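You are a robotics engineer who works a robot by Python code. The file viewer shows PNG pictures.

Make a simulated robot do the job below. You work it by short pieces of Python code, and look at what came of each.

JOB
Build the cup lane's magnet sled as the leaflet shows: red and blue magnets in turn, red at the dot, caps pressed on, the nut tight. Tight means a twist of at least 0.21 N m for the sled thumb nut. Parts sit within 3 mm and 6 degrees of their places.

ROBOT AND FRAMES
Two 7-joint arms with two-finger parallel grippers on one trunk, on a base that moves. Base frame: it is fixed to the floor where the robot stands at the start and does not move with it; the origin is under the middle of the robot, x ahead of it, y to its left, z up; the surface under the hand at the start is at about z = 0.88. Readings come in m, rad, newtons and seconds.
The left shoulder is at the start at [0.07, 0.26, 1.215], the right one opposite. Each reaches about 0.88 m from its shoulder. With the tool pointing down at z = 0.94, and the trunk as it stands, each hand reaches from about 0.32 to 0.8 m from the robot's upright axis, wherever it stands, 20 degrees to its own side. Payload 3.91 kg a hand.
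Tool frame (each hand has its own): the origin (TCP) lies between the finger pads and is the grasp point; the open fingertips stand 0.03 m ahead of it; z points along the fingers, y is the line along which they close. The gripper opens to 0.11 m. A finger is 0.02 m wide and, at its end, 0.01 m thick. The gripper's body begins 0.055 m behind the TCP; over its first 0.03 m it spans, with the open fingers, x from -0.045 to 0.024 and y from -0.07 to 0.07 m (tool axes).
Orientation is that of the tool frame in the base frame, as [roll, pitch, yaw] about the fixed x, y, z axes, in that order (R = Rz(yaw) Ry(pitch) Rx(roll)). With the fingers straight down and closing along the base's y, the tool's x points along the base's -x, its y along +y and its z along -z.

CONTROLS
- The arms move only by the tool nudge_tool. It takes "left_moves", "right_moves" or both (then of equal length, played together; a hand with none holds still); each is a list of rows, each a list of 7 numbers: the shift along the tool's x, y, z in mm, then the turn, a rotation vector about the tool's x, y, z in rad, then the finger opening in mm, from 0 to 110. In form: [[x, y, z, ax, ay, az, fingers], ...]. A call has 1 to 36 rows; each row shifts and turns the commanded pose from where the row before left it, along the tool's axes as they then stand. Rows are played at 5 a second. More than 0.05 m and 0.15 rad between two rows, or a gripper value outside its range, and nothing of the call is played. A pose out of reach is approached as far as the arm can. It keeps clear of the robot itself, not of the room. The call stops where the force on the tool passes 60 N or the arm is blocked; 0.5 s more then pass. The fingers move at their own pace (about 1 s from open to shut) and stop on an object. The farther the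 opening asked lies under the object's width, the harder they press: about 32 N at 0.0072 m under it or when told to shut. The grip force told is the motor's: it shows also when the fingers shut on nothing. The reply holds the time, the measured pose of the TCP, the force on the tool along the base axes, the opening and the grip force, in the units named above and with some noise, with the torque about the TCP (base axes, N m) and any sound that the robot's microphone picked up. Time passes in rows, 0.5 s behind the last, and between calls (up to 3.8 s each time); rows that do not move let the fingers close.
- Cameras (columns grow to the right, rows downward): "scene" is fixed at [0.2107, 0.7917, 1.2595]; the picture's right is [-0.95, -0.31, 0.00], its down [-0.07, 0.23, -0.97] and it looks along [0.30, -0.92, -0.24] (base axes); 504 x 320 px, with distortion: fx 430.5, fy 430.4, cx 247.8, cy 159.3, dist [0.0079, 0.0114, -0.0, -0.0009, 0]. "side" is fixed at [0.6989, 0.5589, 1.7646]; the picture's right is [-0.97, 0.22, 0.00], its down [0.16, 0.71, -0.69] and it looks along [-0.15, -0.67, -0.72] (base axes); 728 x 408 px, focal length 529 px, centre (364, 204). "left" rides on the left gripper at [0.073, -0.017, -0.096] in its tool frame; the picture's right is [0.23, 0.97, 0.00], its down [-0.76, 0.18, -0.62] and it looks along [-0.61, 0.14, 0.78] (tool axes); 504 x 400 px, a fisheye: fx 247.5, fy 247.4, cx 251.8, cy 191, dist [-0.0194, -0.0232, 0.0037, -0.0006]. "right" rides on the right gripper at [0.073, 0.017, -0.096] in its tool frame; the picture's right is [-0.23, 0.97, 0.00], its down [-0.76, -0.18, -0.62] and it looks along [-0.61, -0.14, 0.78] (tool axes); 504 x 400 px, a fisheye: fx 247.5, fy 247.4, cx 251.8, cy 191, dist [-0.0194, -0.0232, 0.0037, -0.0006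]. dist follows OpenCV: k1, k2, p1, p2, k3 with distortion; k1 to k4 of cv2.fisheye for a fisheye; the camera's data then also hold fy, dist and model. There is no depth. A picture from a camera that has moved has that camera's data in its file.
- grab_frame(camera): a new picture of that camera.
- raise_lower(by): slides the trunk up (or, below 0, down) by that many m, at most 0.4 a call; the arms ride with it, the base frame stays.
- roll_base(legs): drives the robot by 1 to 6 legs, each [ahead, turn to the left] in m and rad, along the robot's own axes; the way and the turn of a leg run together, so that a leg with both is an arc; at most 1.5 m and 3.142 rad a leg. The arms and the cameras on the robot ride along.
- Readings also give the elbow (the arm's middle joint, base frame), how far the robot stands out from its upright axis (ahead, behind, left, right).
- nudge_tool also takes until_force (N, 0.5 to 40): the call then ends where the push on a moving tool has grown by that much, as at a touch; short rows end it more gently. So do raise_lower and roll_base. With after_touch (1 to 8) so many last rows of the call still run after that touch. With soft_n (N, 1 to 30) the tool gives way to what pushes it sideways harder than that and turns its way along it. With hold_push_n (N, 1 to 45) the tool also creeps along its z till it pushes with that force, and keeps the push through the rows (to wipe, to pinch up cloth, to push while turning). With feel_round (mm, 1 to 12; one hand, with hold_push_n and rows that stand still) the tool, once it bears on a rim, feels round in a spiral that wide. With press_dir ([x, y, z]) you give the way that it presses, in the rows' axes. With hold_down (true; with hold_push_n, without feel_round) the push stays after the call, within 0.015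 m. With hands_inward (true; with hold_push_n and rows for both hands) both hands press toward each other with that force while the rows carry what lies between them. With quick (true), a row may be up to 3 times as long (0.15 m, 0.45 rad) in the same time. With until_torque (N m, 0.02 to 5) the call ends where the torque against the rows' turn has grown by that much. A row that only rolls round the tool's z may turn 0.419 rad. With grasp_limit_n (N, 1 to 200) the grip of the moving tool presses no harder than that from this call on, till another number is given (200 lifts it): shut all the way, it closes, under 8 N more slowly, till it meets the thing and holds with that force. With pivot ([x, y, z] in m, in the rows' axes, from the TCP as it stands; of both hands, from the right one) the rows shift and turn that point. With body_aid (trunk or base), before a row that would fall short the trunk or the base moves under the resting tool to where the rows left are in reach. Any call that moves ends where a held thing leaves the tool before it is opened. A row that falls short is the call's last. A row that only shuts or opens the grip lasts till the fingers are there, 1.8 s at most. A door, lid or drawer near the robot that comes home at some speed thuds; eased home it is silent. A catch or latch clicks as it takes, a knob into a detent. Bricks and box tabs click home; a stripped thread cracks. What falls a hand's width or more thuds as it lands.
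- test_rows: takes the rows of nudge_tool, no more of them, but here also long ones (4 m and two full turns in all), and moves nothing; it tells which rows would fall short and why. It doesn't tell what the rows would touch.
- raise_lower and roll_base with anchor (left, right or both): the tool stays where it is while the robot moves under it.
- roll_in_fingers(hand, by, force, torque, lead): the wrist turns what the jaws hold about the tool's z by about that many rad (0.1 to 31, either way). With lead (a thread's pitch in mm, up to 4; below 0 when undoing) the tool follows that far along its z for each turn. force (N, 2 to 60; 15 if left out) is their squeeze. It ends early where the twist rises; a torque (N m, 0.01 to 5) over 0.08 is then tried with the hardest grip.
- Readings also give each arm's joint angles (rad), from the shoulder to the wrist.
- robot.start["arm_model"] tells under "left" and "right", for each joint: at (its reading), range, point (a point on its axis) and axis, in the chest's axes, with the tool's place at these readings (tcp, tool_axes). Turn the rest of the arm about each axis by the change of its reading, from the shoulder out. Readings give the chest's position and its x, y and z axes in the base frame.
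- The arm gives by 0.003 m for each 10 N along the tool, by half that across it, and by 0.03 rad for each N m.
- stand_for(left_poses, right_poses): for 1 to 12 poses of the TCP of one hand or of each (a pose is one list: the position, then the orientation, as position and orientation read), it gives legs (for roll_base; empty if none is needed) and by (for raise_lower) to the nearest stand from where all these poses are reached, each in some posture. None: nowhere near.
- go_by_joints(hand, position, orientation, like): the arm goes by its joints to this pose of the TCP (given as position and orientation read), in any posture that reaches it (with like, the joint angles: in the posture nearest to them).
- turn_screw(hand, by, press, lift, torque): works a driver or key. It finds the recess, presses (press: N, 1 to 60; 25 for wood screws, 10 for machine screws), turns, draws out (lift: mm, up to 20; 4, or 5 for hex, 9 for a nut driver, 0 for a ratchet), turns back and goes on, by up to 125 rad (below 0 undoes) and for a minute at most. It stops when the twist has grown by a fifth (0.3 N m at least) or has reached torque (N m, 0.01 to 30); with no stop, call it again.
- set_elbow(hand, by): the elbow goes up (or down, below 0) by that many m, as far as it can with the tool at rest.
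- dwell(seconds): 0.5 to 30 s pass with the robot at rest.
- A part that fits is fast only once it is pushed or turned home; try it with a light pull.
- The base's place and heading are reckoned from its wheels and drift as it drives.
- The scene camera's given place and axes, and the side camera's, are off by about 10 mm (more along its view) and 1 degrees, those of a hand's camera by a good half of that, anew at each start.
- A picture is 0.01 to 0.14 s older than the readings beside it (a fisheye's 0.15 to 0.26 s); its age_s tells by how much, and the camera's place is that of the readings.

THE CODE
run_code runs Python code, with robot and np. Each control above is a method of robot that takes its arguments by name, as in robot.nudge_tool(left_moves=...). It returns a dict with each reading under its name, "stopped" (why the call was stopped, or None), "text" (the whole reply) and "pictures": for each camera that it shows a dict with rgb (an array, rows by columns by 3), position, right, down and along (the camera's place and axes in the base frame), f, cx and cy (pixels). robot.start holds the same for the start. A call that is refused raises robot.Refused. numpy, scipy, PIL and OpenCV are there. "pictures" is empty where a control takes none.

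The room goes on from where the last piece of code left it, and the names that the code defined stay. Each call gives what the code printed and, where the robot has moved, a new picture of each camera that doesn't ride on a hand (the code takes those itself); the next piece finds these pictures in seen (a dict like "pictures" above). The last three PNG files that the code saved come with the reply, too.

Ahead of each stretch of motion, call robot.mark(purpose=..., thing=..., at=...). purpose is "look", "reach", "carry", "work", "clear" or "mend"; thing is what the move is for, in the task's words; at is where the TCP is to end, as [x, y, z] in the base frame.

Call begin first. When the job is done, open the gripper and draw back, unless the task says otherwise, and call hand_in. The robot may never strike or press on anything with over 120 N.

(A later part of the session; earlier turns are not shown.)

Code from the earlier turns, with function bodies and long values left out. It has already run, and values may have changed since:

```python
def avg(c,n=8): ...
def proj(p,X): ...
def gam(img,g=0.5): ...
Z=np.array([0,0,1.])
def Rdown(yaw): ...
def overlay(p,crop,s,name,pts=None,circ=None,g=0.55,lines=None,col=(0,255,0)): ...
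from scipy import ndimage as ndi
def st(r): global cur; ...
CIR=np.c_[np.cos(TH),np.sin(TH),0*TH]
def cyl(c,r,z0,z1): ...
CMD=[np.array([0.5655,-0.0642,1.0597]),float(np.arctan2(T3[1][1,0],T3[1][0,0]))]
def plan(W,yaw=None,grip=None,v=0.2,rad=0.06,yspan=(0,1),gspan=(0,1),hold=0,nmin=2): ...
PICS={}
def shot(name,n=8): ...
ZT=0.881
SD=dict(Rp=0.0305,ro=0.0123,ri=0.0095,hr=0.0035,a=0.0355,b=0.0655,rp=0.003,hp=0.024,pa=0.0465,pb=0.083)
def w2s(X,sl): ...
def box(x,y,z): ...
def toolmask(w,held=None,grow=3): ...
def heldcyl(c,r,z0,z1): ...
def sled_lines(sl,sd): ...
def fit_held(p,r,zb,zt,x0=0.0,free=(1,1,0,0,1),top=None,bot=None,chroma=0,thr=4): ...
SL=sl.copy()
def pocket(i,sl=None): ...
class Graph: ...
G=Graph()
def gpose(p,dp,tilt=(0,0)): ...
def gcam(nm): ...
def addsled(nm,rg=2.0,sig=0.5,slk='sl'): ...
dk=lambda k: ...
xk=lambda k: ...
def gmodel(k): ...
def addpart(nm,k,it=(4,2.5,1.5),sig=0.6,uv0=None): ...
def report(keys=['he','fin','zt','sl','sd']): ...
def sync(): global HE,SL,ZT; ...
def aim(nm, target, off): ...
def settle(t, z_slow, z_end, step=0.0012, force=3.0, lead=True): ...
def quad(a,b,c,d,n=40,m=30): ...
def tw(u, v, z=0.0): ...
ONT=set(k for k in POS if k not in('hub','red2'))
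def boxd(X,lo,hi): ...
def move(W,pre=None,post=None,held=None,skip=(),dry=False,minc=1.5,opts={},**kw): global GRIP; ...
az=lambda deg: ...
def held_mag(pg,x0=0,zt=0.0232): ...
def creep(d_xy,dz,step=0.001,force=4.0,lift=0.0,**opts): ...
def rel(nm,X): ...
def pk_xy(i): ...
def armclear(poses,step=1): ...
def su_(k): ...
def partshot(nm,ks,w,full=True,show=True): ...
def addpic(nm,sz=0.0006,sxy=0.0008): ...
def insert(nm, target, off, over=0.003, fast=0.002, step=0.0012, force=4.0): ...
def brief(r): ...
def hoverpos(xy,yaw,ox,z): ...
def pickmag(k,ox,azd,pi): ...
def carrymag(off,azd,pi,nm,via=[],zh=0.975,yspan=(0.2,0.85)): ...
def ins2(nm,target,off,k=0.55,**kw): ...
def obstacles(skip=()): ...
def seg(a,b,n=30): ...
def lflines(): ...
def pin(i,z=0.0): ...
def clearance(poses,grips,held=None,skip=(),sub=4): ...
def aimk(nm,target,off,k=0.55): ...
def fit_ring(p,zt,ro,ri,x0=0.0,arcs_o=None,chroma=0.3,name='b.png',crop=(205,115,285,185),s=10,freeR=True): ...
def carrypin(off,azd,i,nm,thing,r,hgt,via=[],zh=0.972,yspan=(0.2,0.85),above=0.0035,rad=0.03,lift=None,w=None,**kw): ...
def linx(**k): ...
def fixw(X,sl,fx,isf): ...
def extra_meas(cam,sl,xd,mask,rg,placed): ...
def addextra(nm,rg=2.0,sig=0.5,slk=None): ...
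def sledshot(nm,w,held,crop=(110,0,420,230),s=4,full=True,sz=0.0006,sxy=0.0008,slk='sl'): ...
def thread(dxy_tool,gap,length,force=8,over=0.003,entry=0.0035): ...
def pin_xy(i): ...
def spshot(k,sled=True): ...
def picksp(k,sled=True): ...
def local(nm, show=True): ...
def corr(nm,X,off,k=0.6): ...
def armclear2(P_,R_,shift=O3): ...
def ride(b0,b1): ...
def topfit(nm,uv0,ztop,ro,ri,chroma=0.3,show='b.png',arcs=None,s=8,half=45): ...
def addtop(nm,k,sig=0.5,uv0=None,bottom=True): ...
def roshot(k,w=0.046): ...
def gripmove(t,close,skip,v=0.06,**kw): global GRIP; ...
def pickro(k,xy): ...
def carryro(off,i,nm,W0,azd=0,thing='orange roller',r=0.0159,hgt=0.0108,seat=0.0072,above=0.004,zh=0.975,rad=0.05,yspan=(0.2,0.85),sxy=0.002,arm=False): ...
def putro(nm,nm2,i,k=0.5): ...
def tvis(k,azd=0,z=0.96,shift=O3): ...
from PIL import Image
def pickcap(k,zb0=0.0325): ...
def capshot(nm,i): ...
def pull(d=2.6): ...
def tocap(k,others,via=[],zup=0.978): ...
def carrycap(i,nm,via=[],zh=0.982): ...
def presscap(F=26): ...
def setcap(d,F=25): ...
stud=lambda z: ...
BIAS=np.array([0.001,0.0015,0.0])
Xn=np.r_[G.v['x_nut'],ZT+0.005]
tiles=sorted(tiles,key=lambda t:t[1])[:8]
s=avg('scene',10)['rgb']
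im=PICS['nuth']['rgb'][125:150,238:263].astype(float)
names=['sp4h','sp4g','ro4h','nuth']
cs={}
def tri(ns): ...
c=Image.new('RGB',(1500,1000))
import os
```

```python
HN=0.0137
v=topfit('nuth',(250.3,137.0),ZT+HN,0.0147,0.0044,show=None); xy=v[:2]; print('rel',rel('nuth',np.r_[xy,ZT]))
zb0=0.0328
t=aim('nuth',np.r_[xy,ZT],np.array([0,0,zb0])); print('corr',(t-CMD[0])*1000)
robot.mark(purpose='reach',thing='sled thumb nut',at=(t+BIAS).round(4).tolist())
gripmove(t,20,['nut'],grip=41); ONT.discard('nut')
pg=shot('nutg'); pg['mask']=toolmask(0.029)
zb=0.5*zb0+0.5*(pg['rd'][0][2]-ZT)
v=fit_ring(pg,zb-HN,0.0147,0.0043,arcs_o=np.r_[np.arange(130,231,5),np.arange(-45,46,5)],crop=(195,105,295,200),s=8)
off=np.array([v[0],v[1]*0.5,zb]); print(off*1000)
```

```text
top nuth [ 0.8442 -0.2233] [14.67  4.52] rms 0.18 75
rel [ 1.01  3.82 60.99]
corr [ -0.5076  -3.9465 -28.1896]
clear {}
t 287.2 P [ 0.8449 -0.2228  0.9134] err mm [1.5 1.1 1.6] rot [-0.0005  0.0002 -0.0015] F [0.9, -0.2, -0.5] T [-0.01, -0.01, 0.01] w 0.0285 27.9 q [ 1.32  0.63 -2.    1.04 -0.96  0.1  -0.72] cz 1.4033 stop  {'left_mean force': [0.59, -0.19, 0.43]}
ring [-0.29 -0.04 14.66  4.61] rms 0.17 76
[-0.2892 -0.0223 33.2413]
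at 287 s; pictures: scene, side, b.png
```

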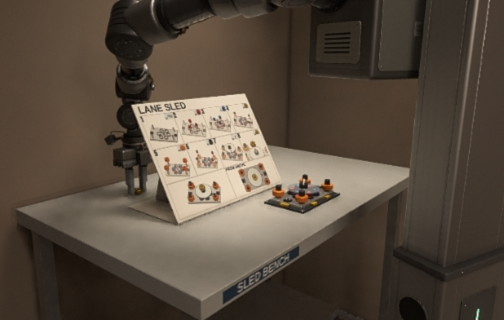

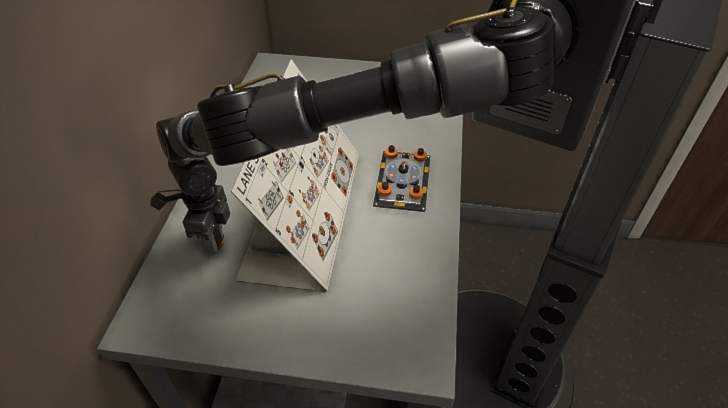

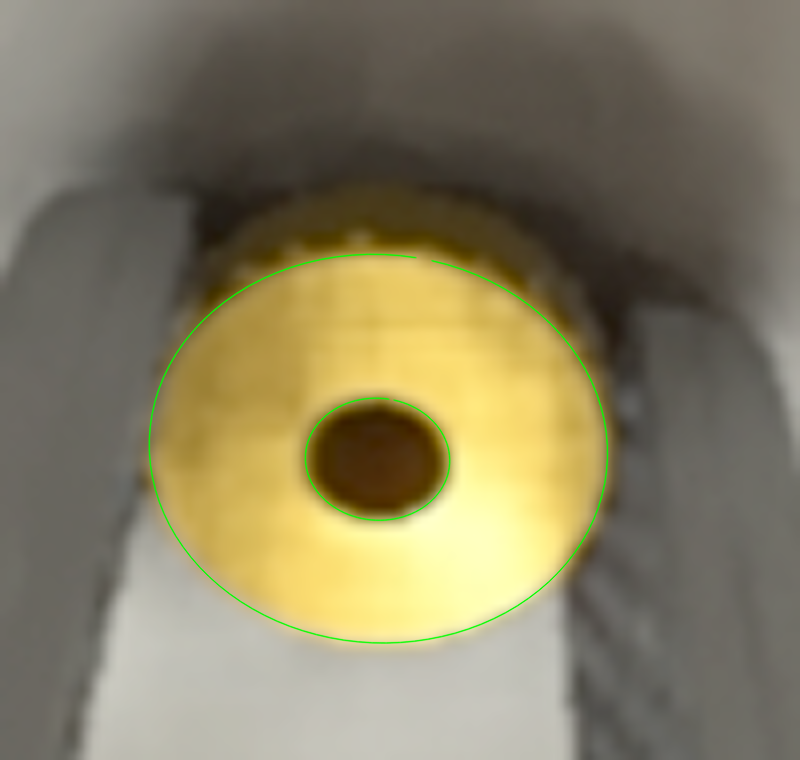

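```python
AZN=125
BIAS=np.array([0.0,0.0018,0.0])
t=stud(0.045)-Rdown(az(AZN))@off-BIAS
W=[np.r_[CMD[0][:2],0.992],tw(0.372,0.455,0.995),tw(0.085,0.455,0.985),tw(0.03,0.32,0.988),np.r_[t[:2],0.992],t+Z*0.004]
kw=dict(rad=0.05,hold=1,yaw=az(AZN),yspan=(0.36,0.95),v=0.19)
print(armclear(plan(W,**kw)[2],2))
move(W,held=(off[0],0.0147,off[2]-HN,off[2]),dry=True,**kw)
rows=plan(W,**kw)[0]; print(robot.test_rows(left_moves=rows)['text'])
```

```text
[(44, 47), (60, 61), (65, 65), (75, 75), (84, 84), (64, 64), (86, 86), (129, 129), (148, 148), (146, 149), None, (112, 153), (90, 182), (98, 193), (108, 192), (103, 189)]
rows 31 clear {'stud/tip': 12.5, 'stud/held': 4.0} left hand would fall short: row 21, 22, 23, 24, 25, 26, 27, 28 (row 21: joint 3, 4 at its end (1 is at the shoulder); short by 0.037 m and 0.14 rad; another posture of the arm reaches the last pose; with body_aid the robot looks for a place from which the rows are in reach)
left hand would fall short: row 21, 22, 23, 24, 25, 26, 27, 28 (row 21: joint 3, 4 at its end (1 is at the shoulder); short by 0.037 m and 0.14 rad; another posture of the arm reaches the last pose; with body_aid the robot looks for a place from which the rows are in reach)
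at 287 s; pictures: scene, side
```

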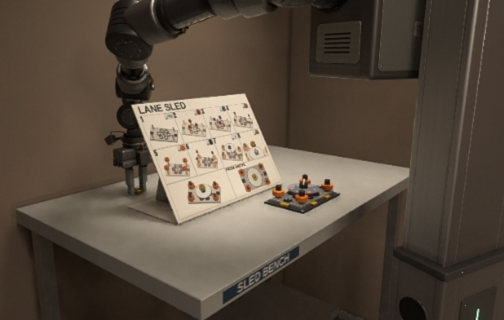

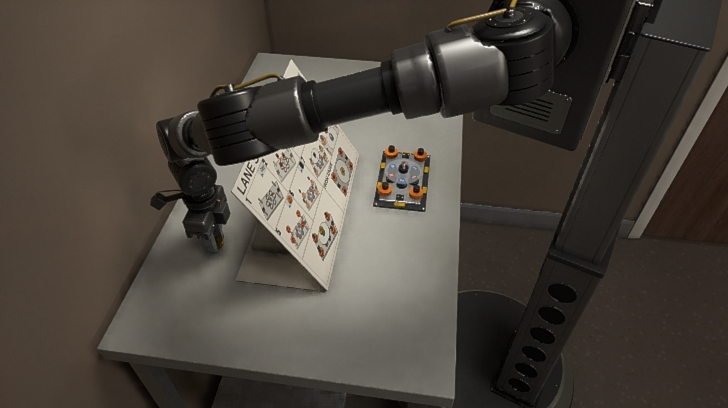

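```python
for z1,u2,z2,u3,z3 in [(0.968,0.045,0.968,0.03,0.978),(0.965,0.05,0.96,0.04,0.972),(0.96,0.055,0.955,0.045,0.97)]:
    W=[np.r_[CMD[0][:2],0.992],tw(0.372,0.455,0.995),tw(0.095,0.455,z1),tw(u2,0.33,z2),tw(u3,0.13,z3),np.r_[t[:2],0.988],t+Z*0.004]
    move(W,held=(off[0],0.0147,off[2]-HN,off[2]),dry=True,**kw); print(armclear(plan(W,**kw)[2],2))
```

```text
rows 30 clear {'stud/tip': 12.5, 'stud/held': 4.0} left hand would fall short: row 27 (row 27: joint 5, 7 at its end (1 is at the shoulder); short by 0.031 m and 0.035 rad; another posture of the arm reaches the last pose; with body_aid the robot looks for a place from which the rows are in reach)
[(44, 48), (60, 61), (65, 65), (77, 77), (80, 80), (62, 62), (88, 88), (126, 126), (133, 133), (130, 133), (101, 129), (76, 148), (84, 175), (107, 190), (103, 189)]
rows 30 clear {'stud/tip': 12.5, 'stud/held': 4.0} left hand would fall short: row 27 (row 27: joint 5, 7 at its end (1 is at the shoulder); short by 0.011 m and 0.017 rad; another posture of the arm reaches the last pose; with body_aid the robot looks for a place from which the rows are in reach)
[(44, 48), (60, 61), (65, 65), (77, 77), (80, 80), (62, 62), (87, 87), (125, 125), (127, 127), (124, 125), (104, 122), (80, 140), (91, 168), (106, 188), (103, 189)]
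rows 30 clear {'stud/tip': 12.5, 'stud/held': 4.0} 
[(44, 48), (60, 61), (65, 65), (77, 77), (80, 80), (62, 62), (86, 86), (122, 122), (123, 123), (119, 120), (103, 120), (79, 137), (89, 165), (105, 187), (103, 189)]
at 287 s; pictures: scene, side
```

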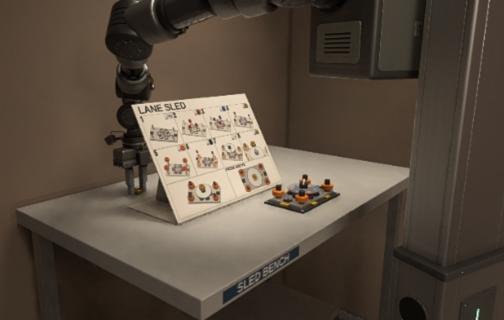

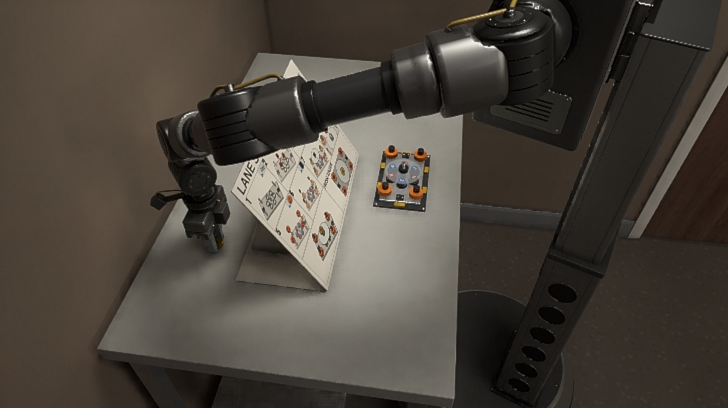

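```python
AZN=108
t=stud(0.045)-Rdown(az(AZN))@off-BIAS
W=[np.r_[CMD[0][:2],0.992],tw(0.372,0.455,0.995),tw(0.095,0.455,0.962),tw(0.055,0.33,0.957),tw(0.045,0.13,0.972),np.r_[t[:2],0.988],t+Z*0.004]
kw=dict(rad=0.05,hold=1,yaw=az(AZN),yspan=(0.36,0.96),v=0.19)
robot.mark(purpose='carry',thing='sled thumb nut',at=(t+BIAS).round(4).tolist())
move(W,held=(off[0],0.0147,off[2]-HN,off[2]),minc=2,**kw)
p=shot('n1'); p['slk']='sl'; p['mask']=toolmask(0.029,cyl((off[0],0),0.0152,off[2]-HN,off[2])); addpic('n1',0.0008,0.003)
Ls=sled_lines(SL,dict(SD,hp=0.028))
overlay(gcam('n1'),(90,0,420,250),4,'a.png',lines=Ls[1:12:2]+Ls[12:],g=0.7); print(G.v['p_n1']*1000)
```

```text
rows 30 clear {'stud/tip': 12.6, 'stud/held': 4.0} 
STOPPED stopped in row 9 (left hand): the held thing left the tool; the commanded pose is now the measured one
t 289.3 P [ 0.8936 -0.0901  0.9942] err mm [0. 0. 0.] rot [ 0.0015 -0.0006 -0.0005] F [0.6, 0.1, -0.1] T [0.01, 0.0, -0.01] w 0.0195 0.0 q [ 1.5   0.97 -2.04  1.23 -1.05  0.13 -0.9 ] cz 1.4014 stop stopped in row 9 (left hand): the held thing left the tool; the commanded pose is now the  
[ 0.3727 -0.0442  0.0347  0.      0.      0.    ]
at 289 s; pictures: scene, side, a.png
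```

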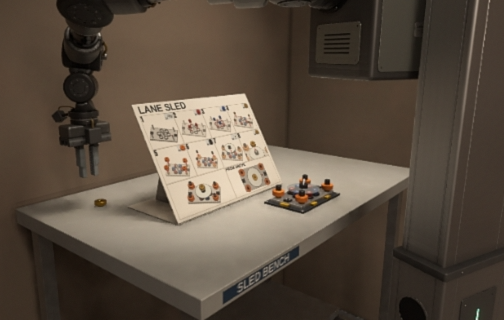

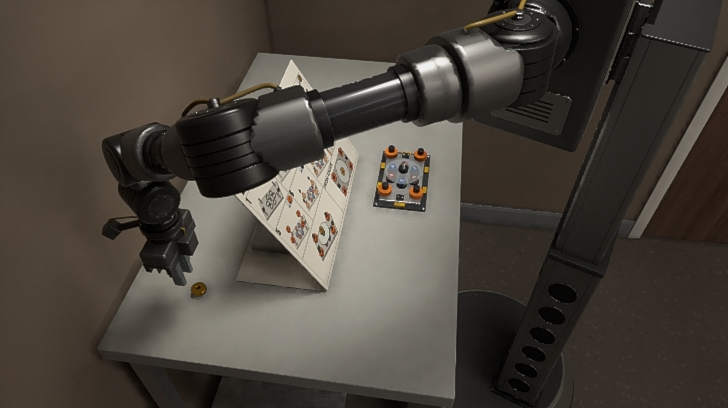

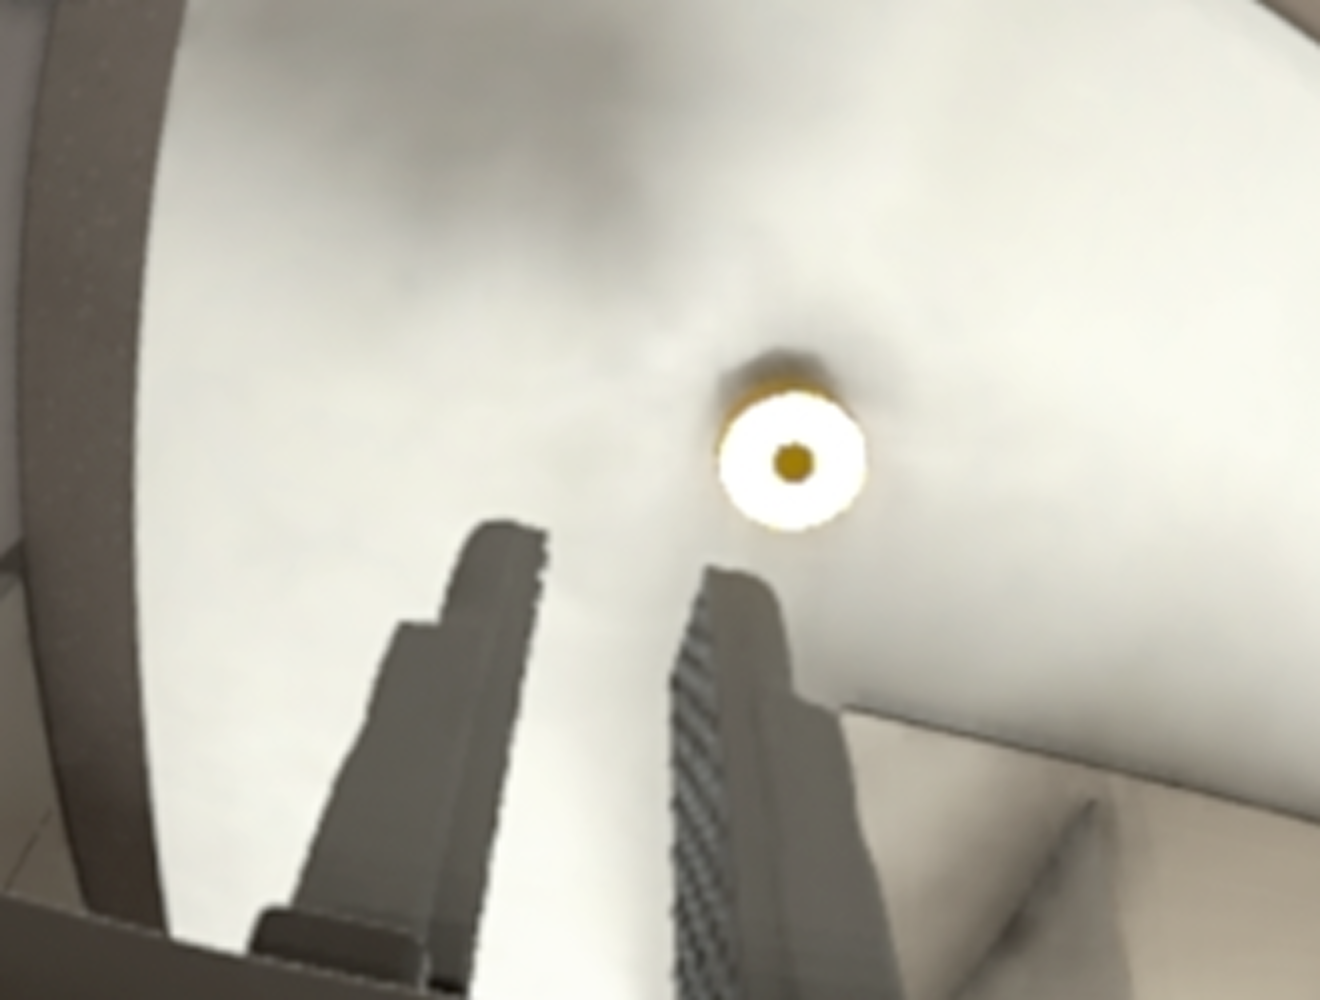

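```python
print(cur['text'])
s=avg('scene',12)['rgb']; sd=avg('side',12)['rgb']
c=Image.new('RGB',(1500,1000))
c.paste(Image.fromarray(gam(s[190:216,87:113],0.6).astype(np.uint8)).resize((500,500),Image.BICUBIC),(0,0))
c.paste(Image.fromarray(gam(sd[275:305,184:214],0.6).astype(np.uint8)).resize((500,500),Image.BICUBIC),(500,0))
c.paste(Image.fromarray(gam(PICS['n1']['rgb'][82:142,258:318],0.8).astype(np.uint8)).resize((500,500),Image.BICUBIC),(1000,0))
s0=robot.start['pictures']['scene']['rgb']; d0=robot.start['pictures']['side']['rgb']
c.paste(Image.fromarray(gam(s0[178:204,124:150],0.6).astype(np.uint8)).resize((500,500),Image.BICUBIC),(0,500))
c.paste(Image.fromarray(gam(d0[228:258,201:231],0.6).astype(np.uint8)).resize((500,500),Image.BICUBIC),(500,500))
c.save('a.png')
```

```text
clock: 289.3
left_position: [0.8936, -0.0901, 0.9942]
left_orientation: [-3.14, 0.0, -0.385]
left_force: [0.6, 0.1, -0.1]
left_ft_torque: [0.01, 0.0, -0.01]
left_grip_width: 0.0195
left_finger_force: 0.0
left_joint angles: [1.501, 0.967, -2.044, 1.225, -1.054, 0.134, -0.899]
left_elbow: [0.7444, 0.0626, 1.3726]
right_position: [0.1382, -0.723, 1.3291]
right_orientation: [3.141, -0.002, 2.385]
right_force: [-0.3, -0.1, -0.4]
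right_ft_torque: [0.02, 0.0, -0.02]
right_grip_width: 0.11
right_finger_force: 0.0
right_joint angles: [-0.302, 2.314, 0.398, 2.119, -1.154, 0.583, 2.512]
right_elbow: [-0.0922, -0.6427, 1.6448]
left joints allow a turn about the tool's z of: [2.269, -4.189]
trunk travel left (down, up): [-0.912, 0.028]
robot x, y, heading: [0.1428, -0.1332, -0.75]
stands out: [0.605, 0.284, 0.63, 0.616]
chest position: [0.1437, -0.1365, 1.4014]
chest axes: [[0.7286, -0.6849, -0.0016], [0.6849, 0.7286, 0.0012], [0.0003, -0.0019, 1.0]]
stopped in row 9 (left hand): the held thing left the tool; the commanded pose is now the measured one
at 289 s; pictures: a.png
```

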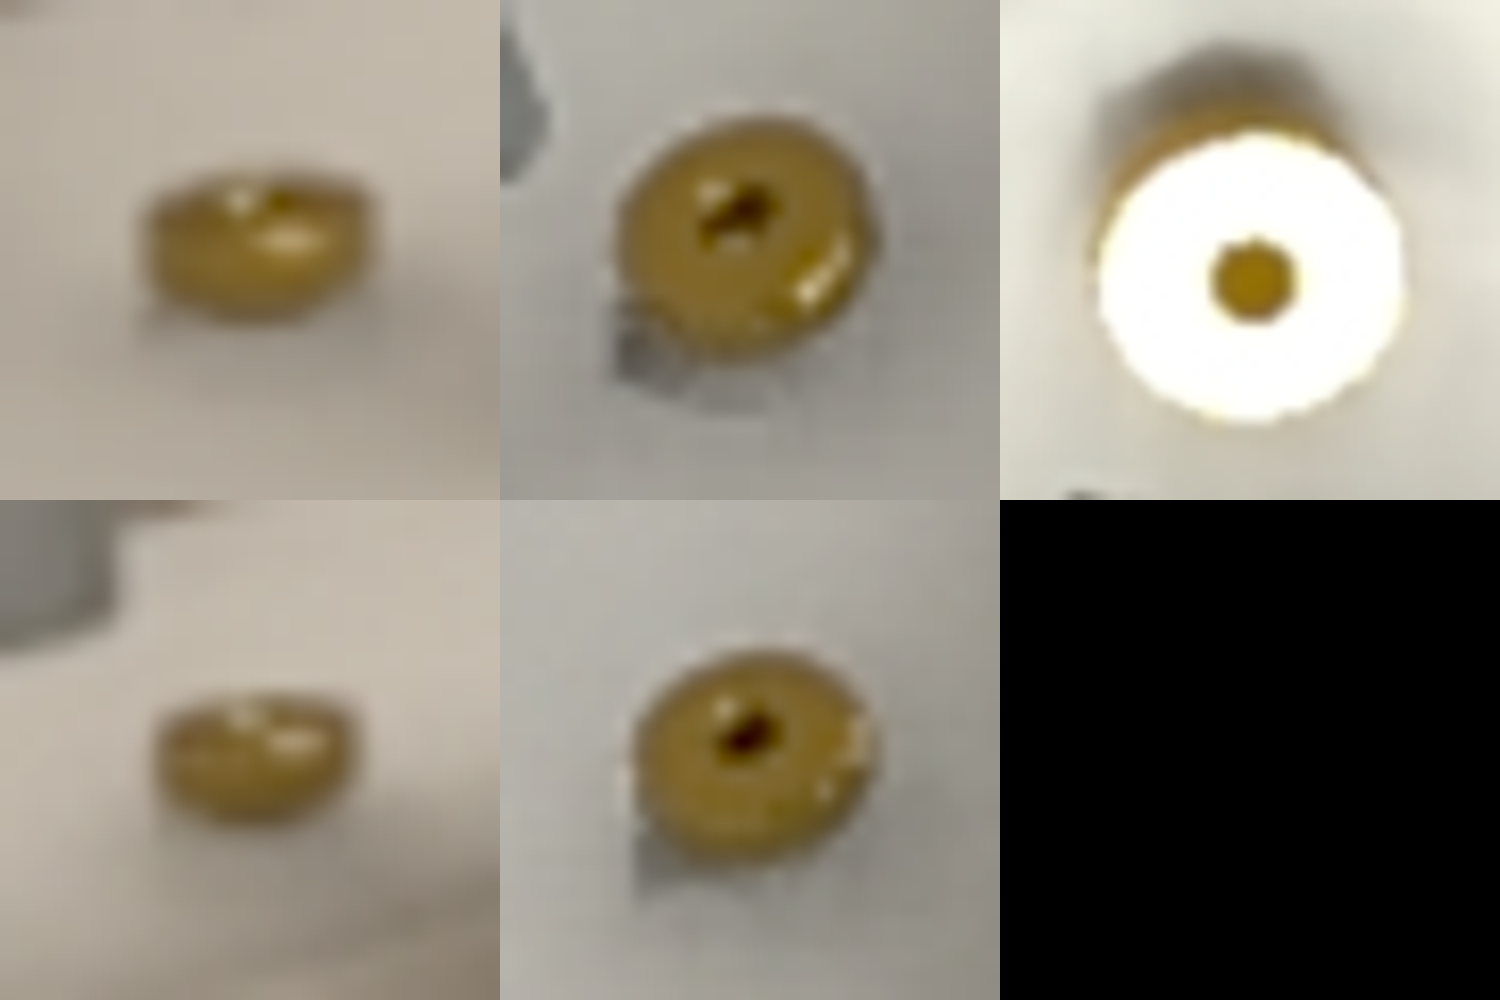

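```python
PICS['n1']['mask']=toolmask(0.0195)
v=topfit('n1',(90+793/4-0.5,462/4-0.5),ZT+HN,0.0147,0.0044,show=None); xy=v[:2]; print('rel',rel('n1',np.r_[xy,ZT]),w2s(np.r_[xy,ZT],SL))
GRIP=20.0
t=aim('n1',np.r_[xy,ZT],np.array([0,0,0.058])); kw=dict(rad=0.03,hold=1,yaw=az(0),v=0.14)
W=[np.r_[t[:2],0.972],t]
print(armclear(plan(W,**kw)[2],1))
robot.mark(purpose='mend',thing='sled thumb nut',at=np.r_[xy,ZT+0.032].round(4).tolist())
move(W,grip=44,gspan=(0,0.5),**kw)
p=shot('nuth2'); p['mask']=toolmask(0.044); addpic('nuth2',0.0007,0.002)
u0=proj(gcam('nuth2'),np.r_[xy,ZT+HN])[0]
v=topfit('nuth2',u0,ZT+HN,0.0147,0.0044); print('moved',(v[:2]-xy)*1000); xy=v[:2]; print('rel',rel('nuth2',np.r_[xy,ZT]),G.v['p_nuth2']*1000)
```

```text
top n1 [ 0.8837 -0.1227] [15.02  4.26] rms 0.13 75
rel [  2.82  34.22 114.26] [ 0.3785  0.3665 -0.014 ]
[(74, 74), (68, 68), (60, 62), (55, 61), (54, 60), (54, 60)]
rows 6 clear {} 
t 290.8 P [ 0.8842 -0.1199  0.9395] err mm [0.9 2.9 1.6] rot [-0.0005  0.0002 -0.0005] F [-0.1, 0.1, 0.6] T [-0.03, 0.03, 0.01] w 0.0435 0.2 q [ 1.37  0.85 -2.03  1.11 -0.96  0.13 -0.87] cz 1.4032 stop  
top nuth2 [ 0.8824 -0.1229] [14.98  3.88] rms 0.3 32
moved [-1.2478 -0.1239]
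rel [-0.65  2.1  58.75] [0.5667 1.6452 0.787  0.     0.     0.    ]
at 291 s; pictures: scene, side, b.png
```

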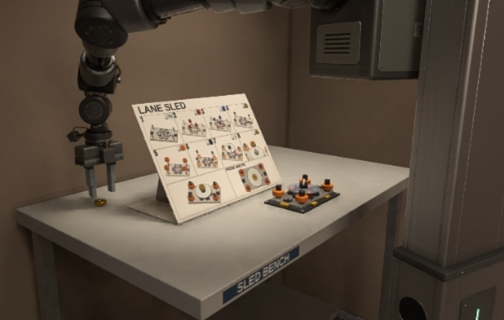

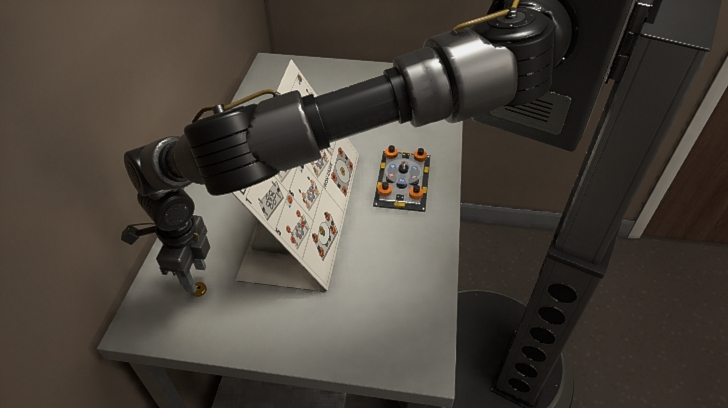

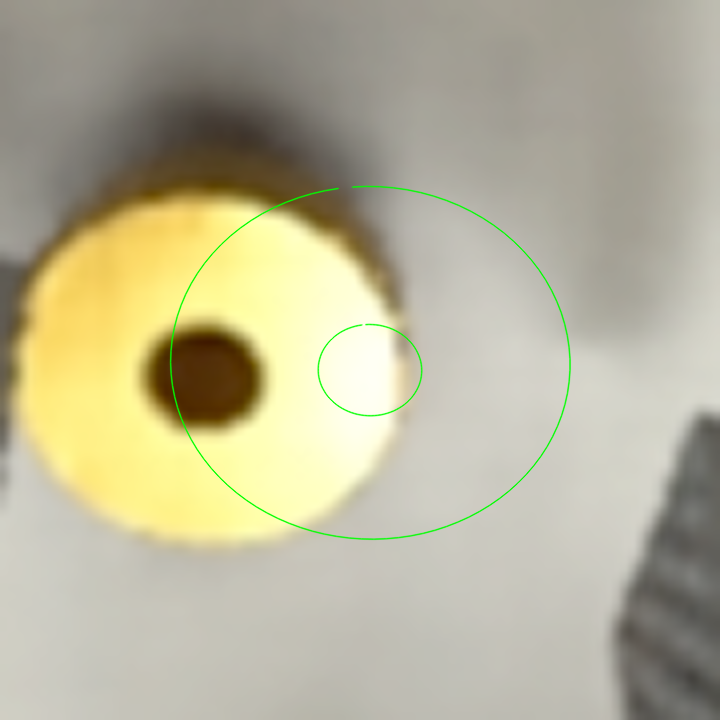

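```python
p=PICS['nuth2']; x0,y0=np.round(u0).astype(int)-[32,12]
w_=ndi.gaussian_filter(p['rgb'][y0:y0+25,x0:x0+25,0].astype(float),2); iy,ix=np.unravel_index(w_.argmin(),w_.shape); print(x0+ix,y0+iy)
v=topfit('nuth2',(x0+ix,y0+iy),ZT+HN,0.0147,0.0044); xy=v[:2]; print('rel',rel('nuth2',np.r_[xy,ZT]),w2s(np.r_[xy,ZT],SL))
# cross-check with a fresh picture
p=shot('nuth3'); print(np.abs(p['rgb'][100:180,190:290].astype(float)-PICS['nuth2']['rgb'][100:180,190:290]).mean())
```

```text
225 141
top nuth2 [ 0.8836 -0.1104] [14.72  4.56] rms 0.13 65
rel [-4.25 -9.88 58.75] [ 0.3739  0.3779 -0.014 ]
0.5560416666666667
at 291 s; pictures: b.png
```

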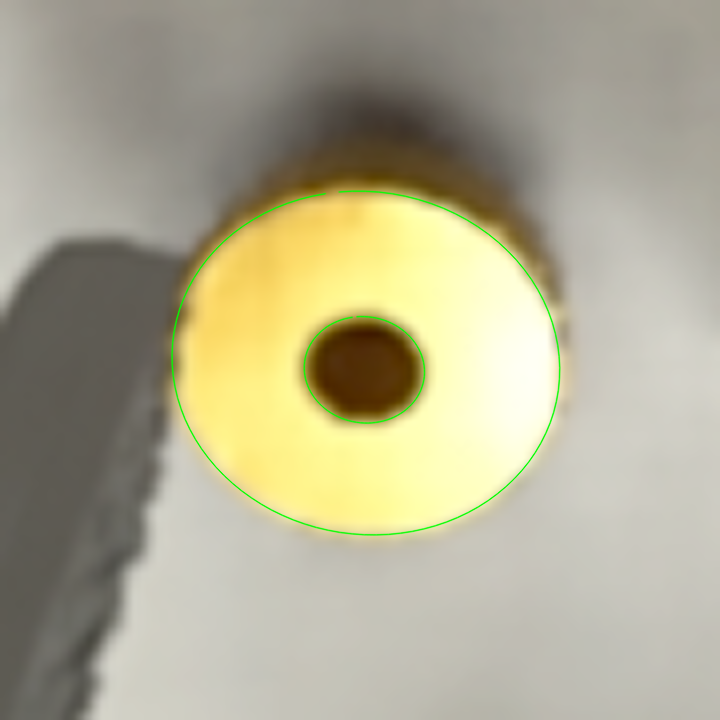

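```python
zb0=0.0316
t=aim('nuth2',np.r_[xy,ZT],np.array([0,0,zb0])); print('corr',(t-CMD[0])*1000)
robot.mark(purpose='mend',thing='sled thumb nut',at=t.round(4).tolist())
rows,end,poses=plan([t+Z*0.018,t],v=0.05,rad=0.008)
print(np.round(rows,1)); rows+=[[0,0,0,0,0,0,0.0]]*2
tt=robot.test_rows(left_moves=rows)['text']; assert 'short' not in tt, tt
r=st(robot.nudge_tool(left_moves=rows)); assert r['stopped'] is None, r['text']
CMD[0],CMD[1]=end[0].copy(),end[1]; GRIP=0.0; brief(r)
pg=shot('nutg2'); pg['mask']=toolmask(0.029)
zb=0.5*zb0+0.5*(pg['rd'][0][2]-ZT)
v=fit_ring(pg,zb-HN,0.0147,0.0043,arcs_o=np.r_[np.arange(130,231,5),np.arange(-45,46,5)],crop=(195,105,295,200),s=8)
off=np.array([v[0],v[1]*0.5,zb]); print(off*1000)
```

```text
corr [ -0.2448  10.7399 -27.1523]
[[-0.7 -1.7  1.6  0.   0.   0.  44. ]
 [-2.1 -4.8  4.9  0.   0.   0.  44. ]
 [-1.5 -3.4 11.1  0.   0.   0.  44. ]
 [ 0.   0.   7.2  0.   0.   0.  44. ]
 [ 0.   0.   2.4  0.   0.   0.  44. ]]
t 292.9 P [ 0.8838 -0.1091  0.9113] err mm [0.7 2.9 0.6] rot [-0.0015  0.0006 -0.0035] F [-0.3, 0.4, 0.3] T [-0.03, 0.0, -0.01] w 0.0283 31.9 q [ 1.3   0.84 -2.03  1.06 -0.9   0.14 -0.89] cz 1.4032 stop  {'left_mean force': [-0.32, -0.5, 0.02]}
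ring [ 0.95 -0.02 14.71  4.62] rms 0.28 76
[ 0.949  -0.0108 31.5934]
at 293 s; pictures: scene, side, b.png
```

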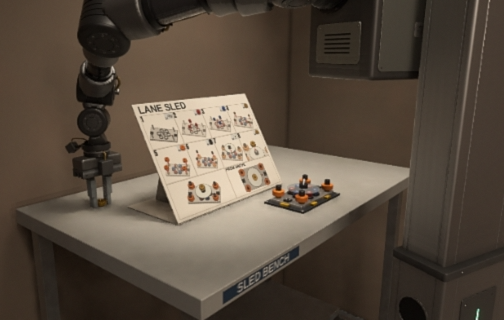

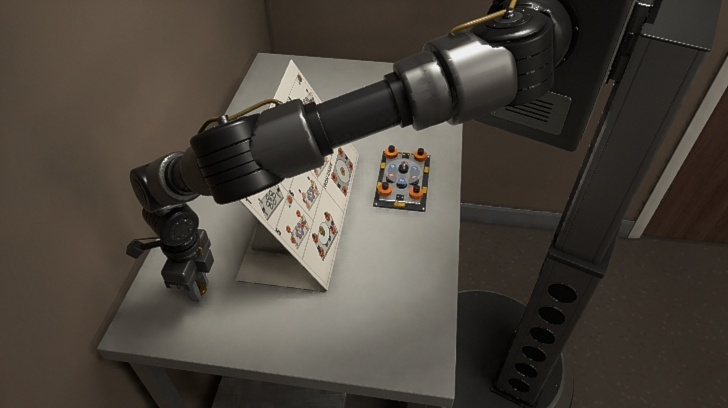

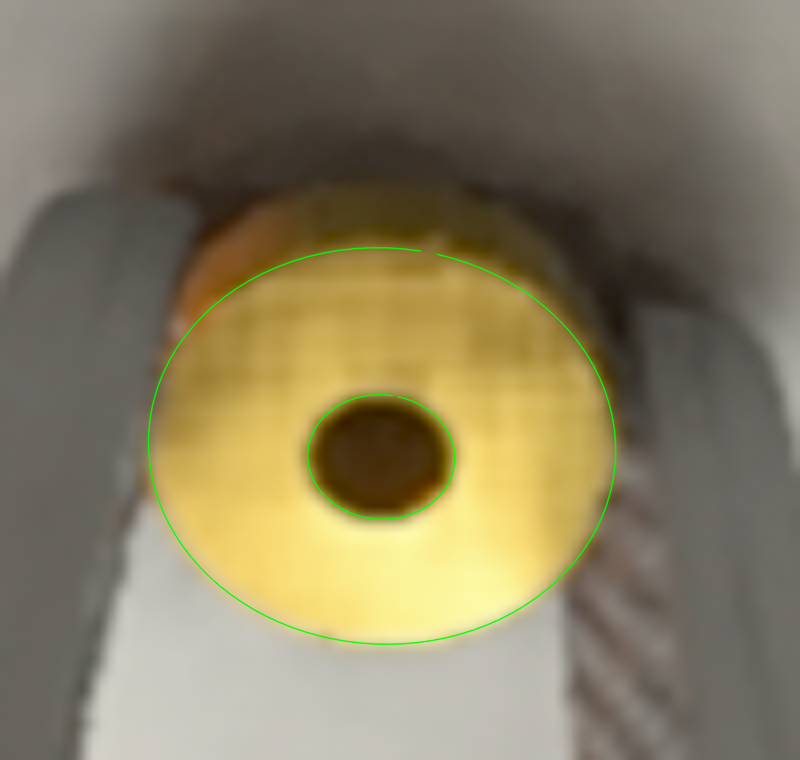

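```python
BIAS=np.array([0.0,0.003,0.0])
t=stud(0.045)-Rdown(az(AZN))@off-BIAS
W=[np.r_[CMD[0][:2],0.95],tw(0.365,0.465,0.955),tw(0.095,0.46,0.952),tw(0.055,0.33,0.953),tw(0.045,0.13,0.97),np.r_[t[:2],0.986],t+Z*0.004]
kw=dict(rad=0.05,hold=1,yaw=az(AZN),yspan=(0.32,0.96),v=0.15)
print(armclear(plan(W,**kw)[2],1))
move(W,held=(off[0],0.0147,off[2]-HN,off[2]),dry=True,**kw)
```

```text
[(43, 50), (51, 57), (59, 64), (72, 77), (82, 87), (81, 82), (72, 72), (67, 67), (69, 69), (76, 76), (88, 88), (103, 103), (118, 118), (125, 125), (123, 123), (121, 121), (117, 117), (116, 117), (118, 120), (114, 116), (104, 118), (84, 123), (77, 130), (79, 139), (82, 153), (87, 161), (93, 171), (100, 181), (105, 188), (105, 190), (102, 188), (102, 188)]
rows 32 clear {'stud/tip': 11.7, 'stud/held': 4.0}
at 293 s; pictures: scene, side
```

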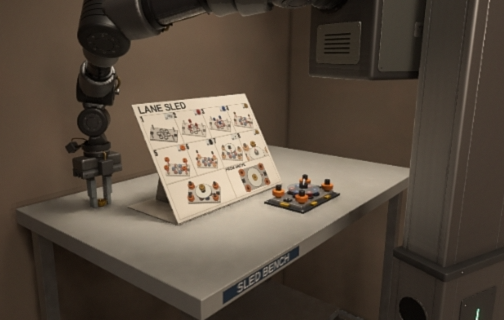

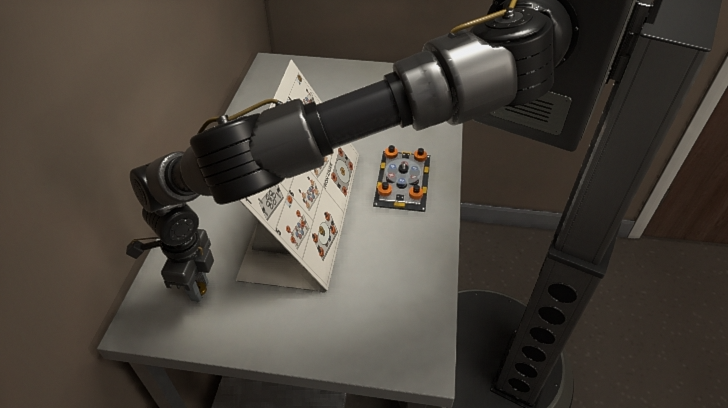

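```python
robot.mark(purpose='carry',thing='sled thumb nut',at=(t+BIAS).round(4).tolist())
r=move(W,held=(off[0],0.0147,off[2]-HN,off[2]),minc=2,**kw)
p=shot('n2'); p['slk']='sl'; p['mask']=toolmask(0.029,cyl((off[0],0),0.0152,off[2]-HN,off[2])); addpic('n2',0.0008,0.003)
Ls=sled_lines(SL,dict(SD,hp=0.028))
overlay(gcam('n2'),(90,0,420,250),4,'a.png',lines=Ls[1:12:2]+Ls[12:],g=0.7); print(G.v['p_n2']*1000)
print(r["left joints allow a turn about the tool's z of"])
```

```text
rows 32 clear {'stud/tip': 11.7, 'stud/held': 4.0} 
t 299.8 P [ 0.3956 -0.3216  0.9762] err mm [0.3 2.8 1.7] rot [-0.0052 -0.0022 -0.0004] F [-0.3, 0.1, -1.2] T [-0.03, -0.01, 0.01] w 0.0283 32.1 q [ 1.42 -0.05 -2.08  2.06 -1.19 -0.36  2.76] cz 1.3997 stop  
[0.4862 1.8035 0.8309 0.     0.     0.    ]
[5.76, -0.175]
at 300 s; pictures: scene, side, a.png
```

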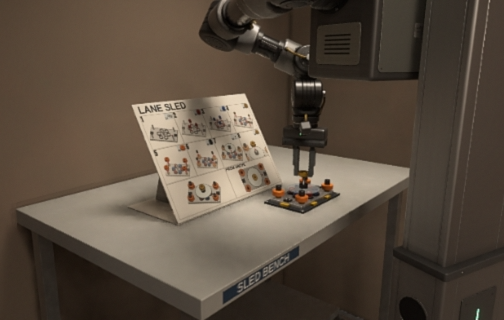

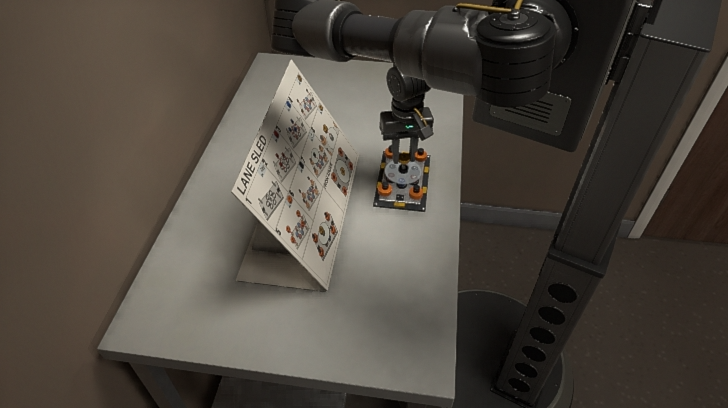

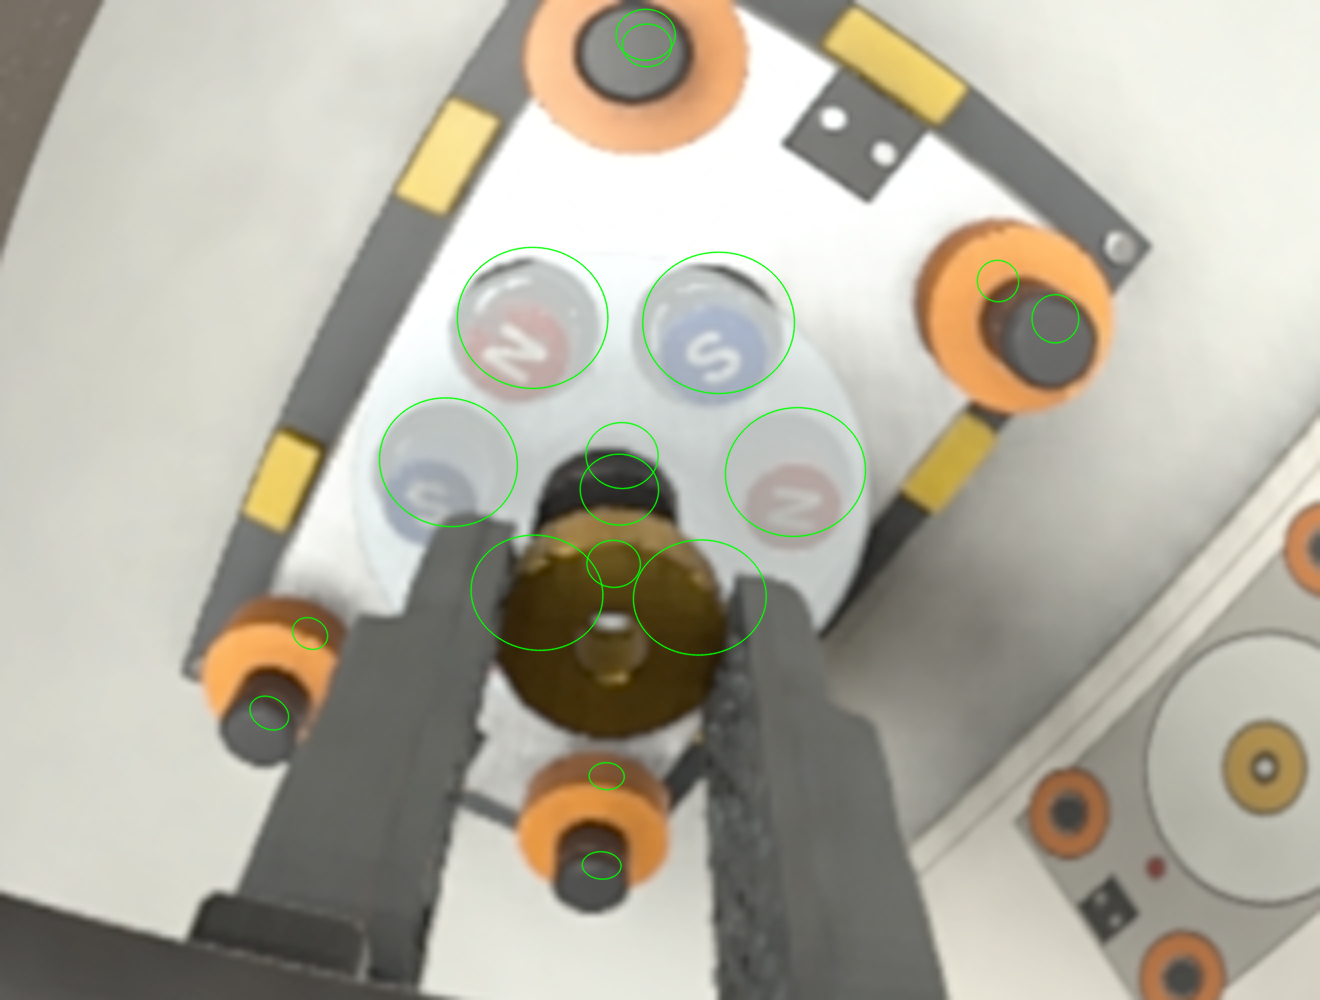

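```python
nm='n2'
Rr=Rdown(CMD[1]); G.v['p_n2'][:3]+=Rr@np.array([0.002,0.0017,0])
for rg in [4,2.5,1.5]: addsled(nm,rg,slk='sl'); addextra(nm,rg); G.solve(3,free=['p_'+nm])
p=PICS[nm]; print('dp',(G.v['p_'+nm]*1000).round(2),G.rms('sled_'+nm),G.rms('ext_'+nm),len(p['ms'][0]),len(p['mx'][0]))
def final_lines():
    L=[]
    for i in range(4): L+=[pin(i,0.0185)+0.0159*CIR,pin(i,0.033)+0.0068*CIR]
    L+=[stud(0.019)+0.0118*CIR,stud(0.019)+0.0445*CIR]
    return L
overlay(gcam(nm),(90,0,420,250),4,'a.png',lines=Ls[1:12:2]+final_lines(),g=0.7)
v=fit_ring(p,off[2]-HN,0.0147,0.0045,x0=off[0],arcs_o=np.r_[np.arange(130,231,5),np.arange(-45,46,5)],crop=(195,95,295,200),s=8)
print('stud top',rel(nm,stud(0.044)),'part',off*1000)
```

```text
dp [ 2.43  4.74  1.55 -0.42 -0.2   1.11] 1.4848795421698455 1.066963512133611 6 36
ring [ 1.17  0.02 14.54  4.62] rms 0.5 74
stud top [-0.7  -2.44 38.14] part [ 0.949  -0.0108 31.5934]
at 300 s; pictures: a.png, b.png
```

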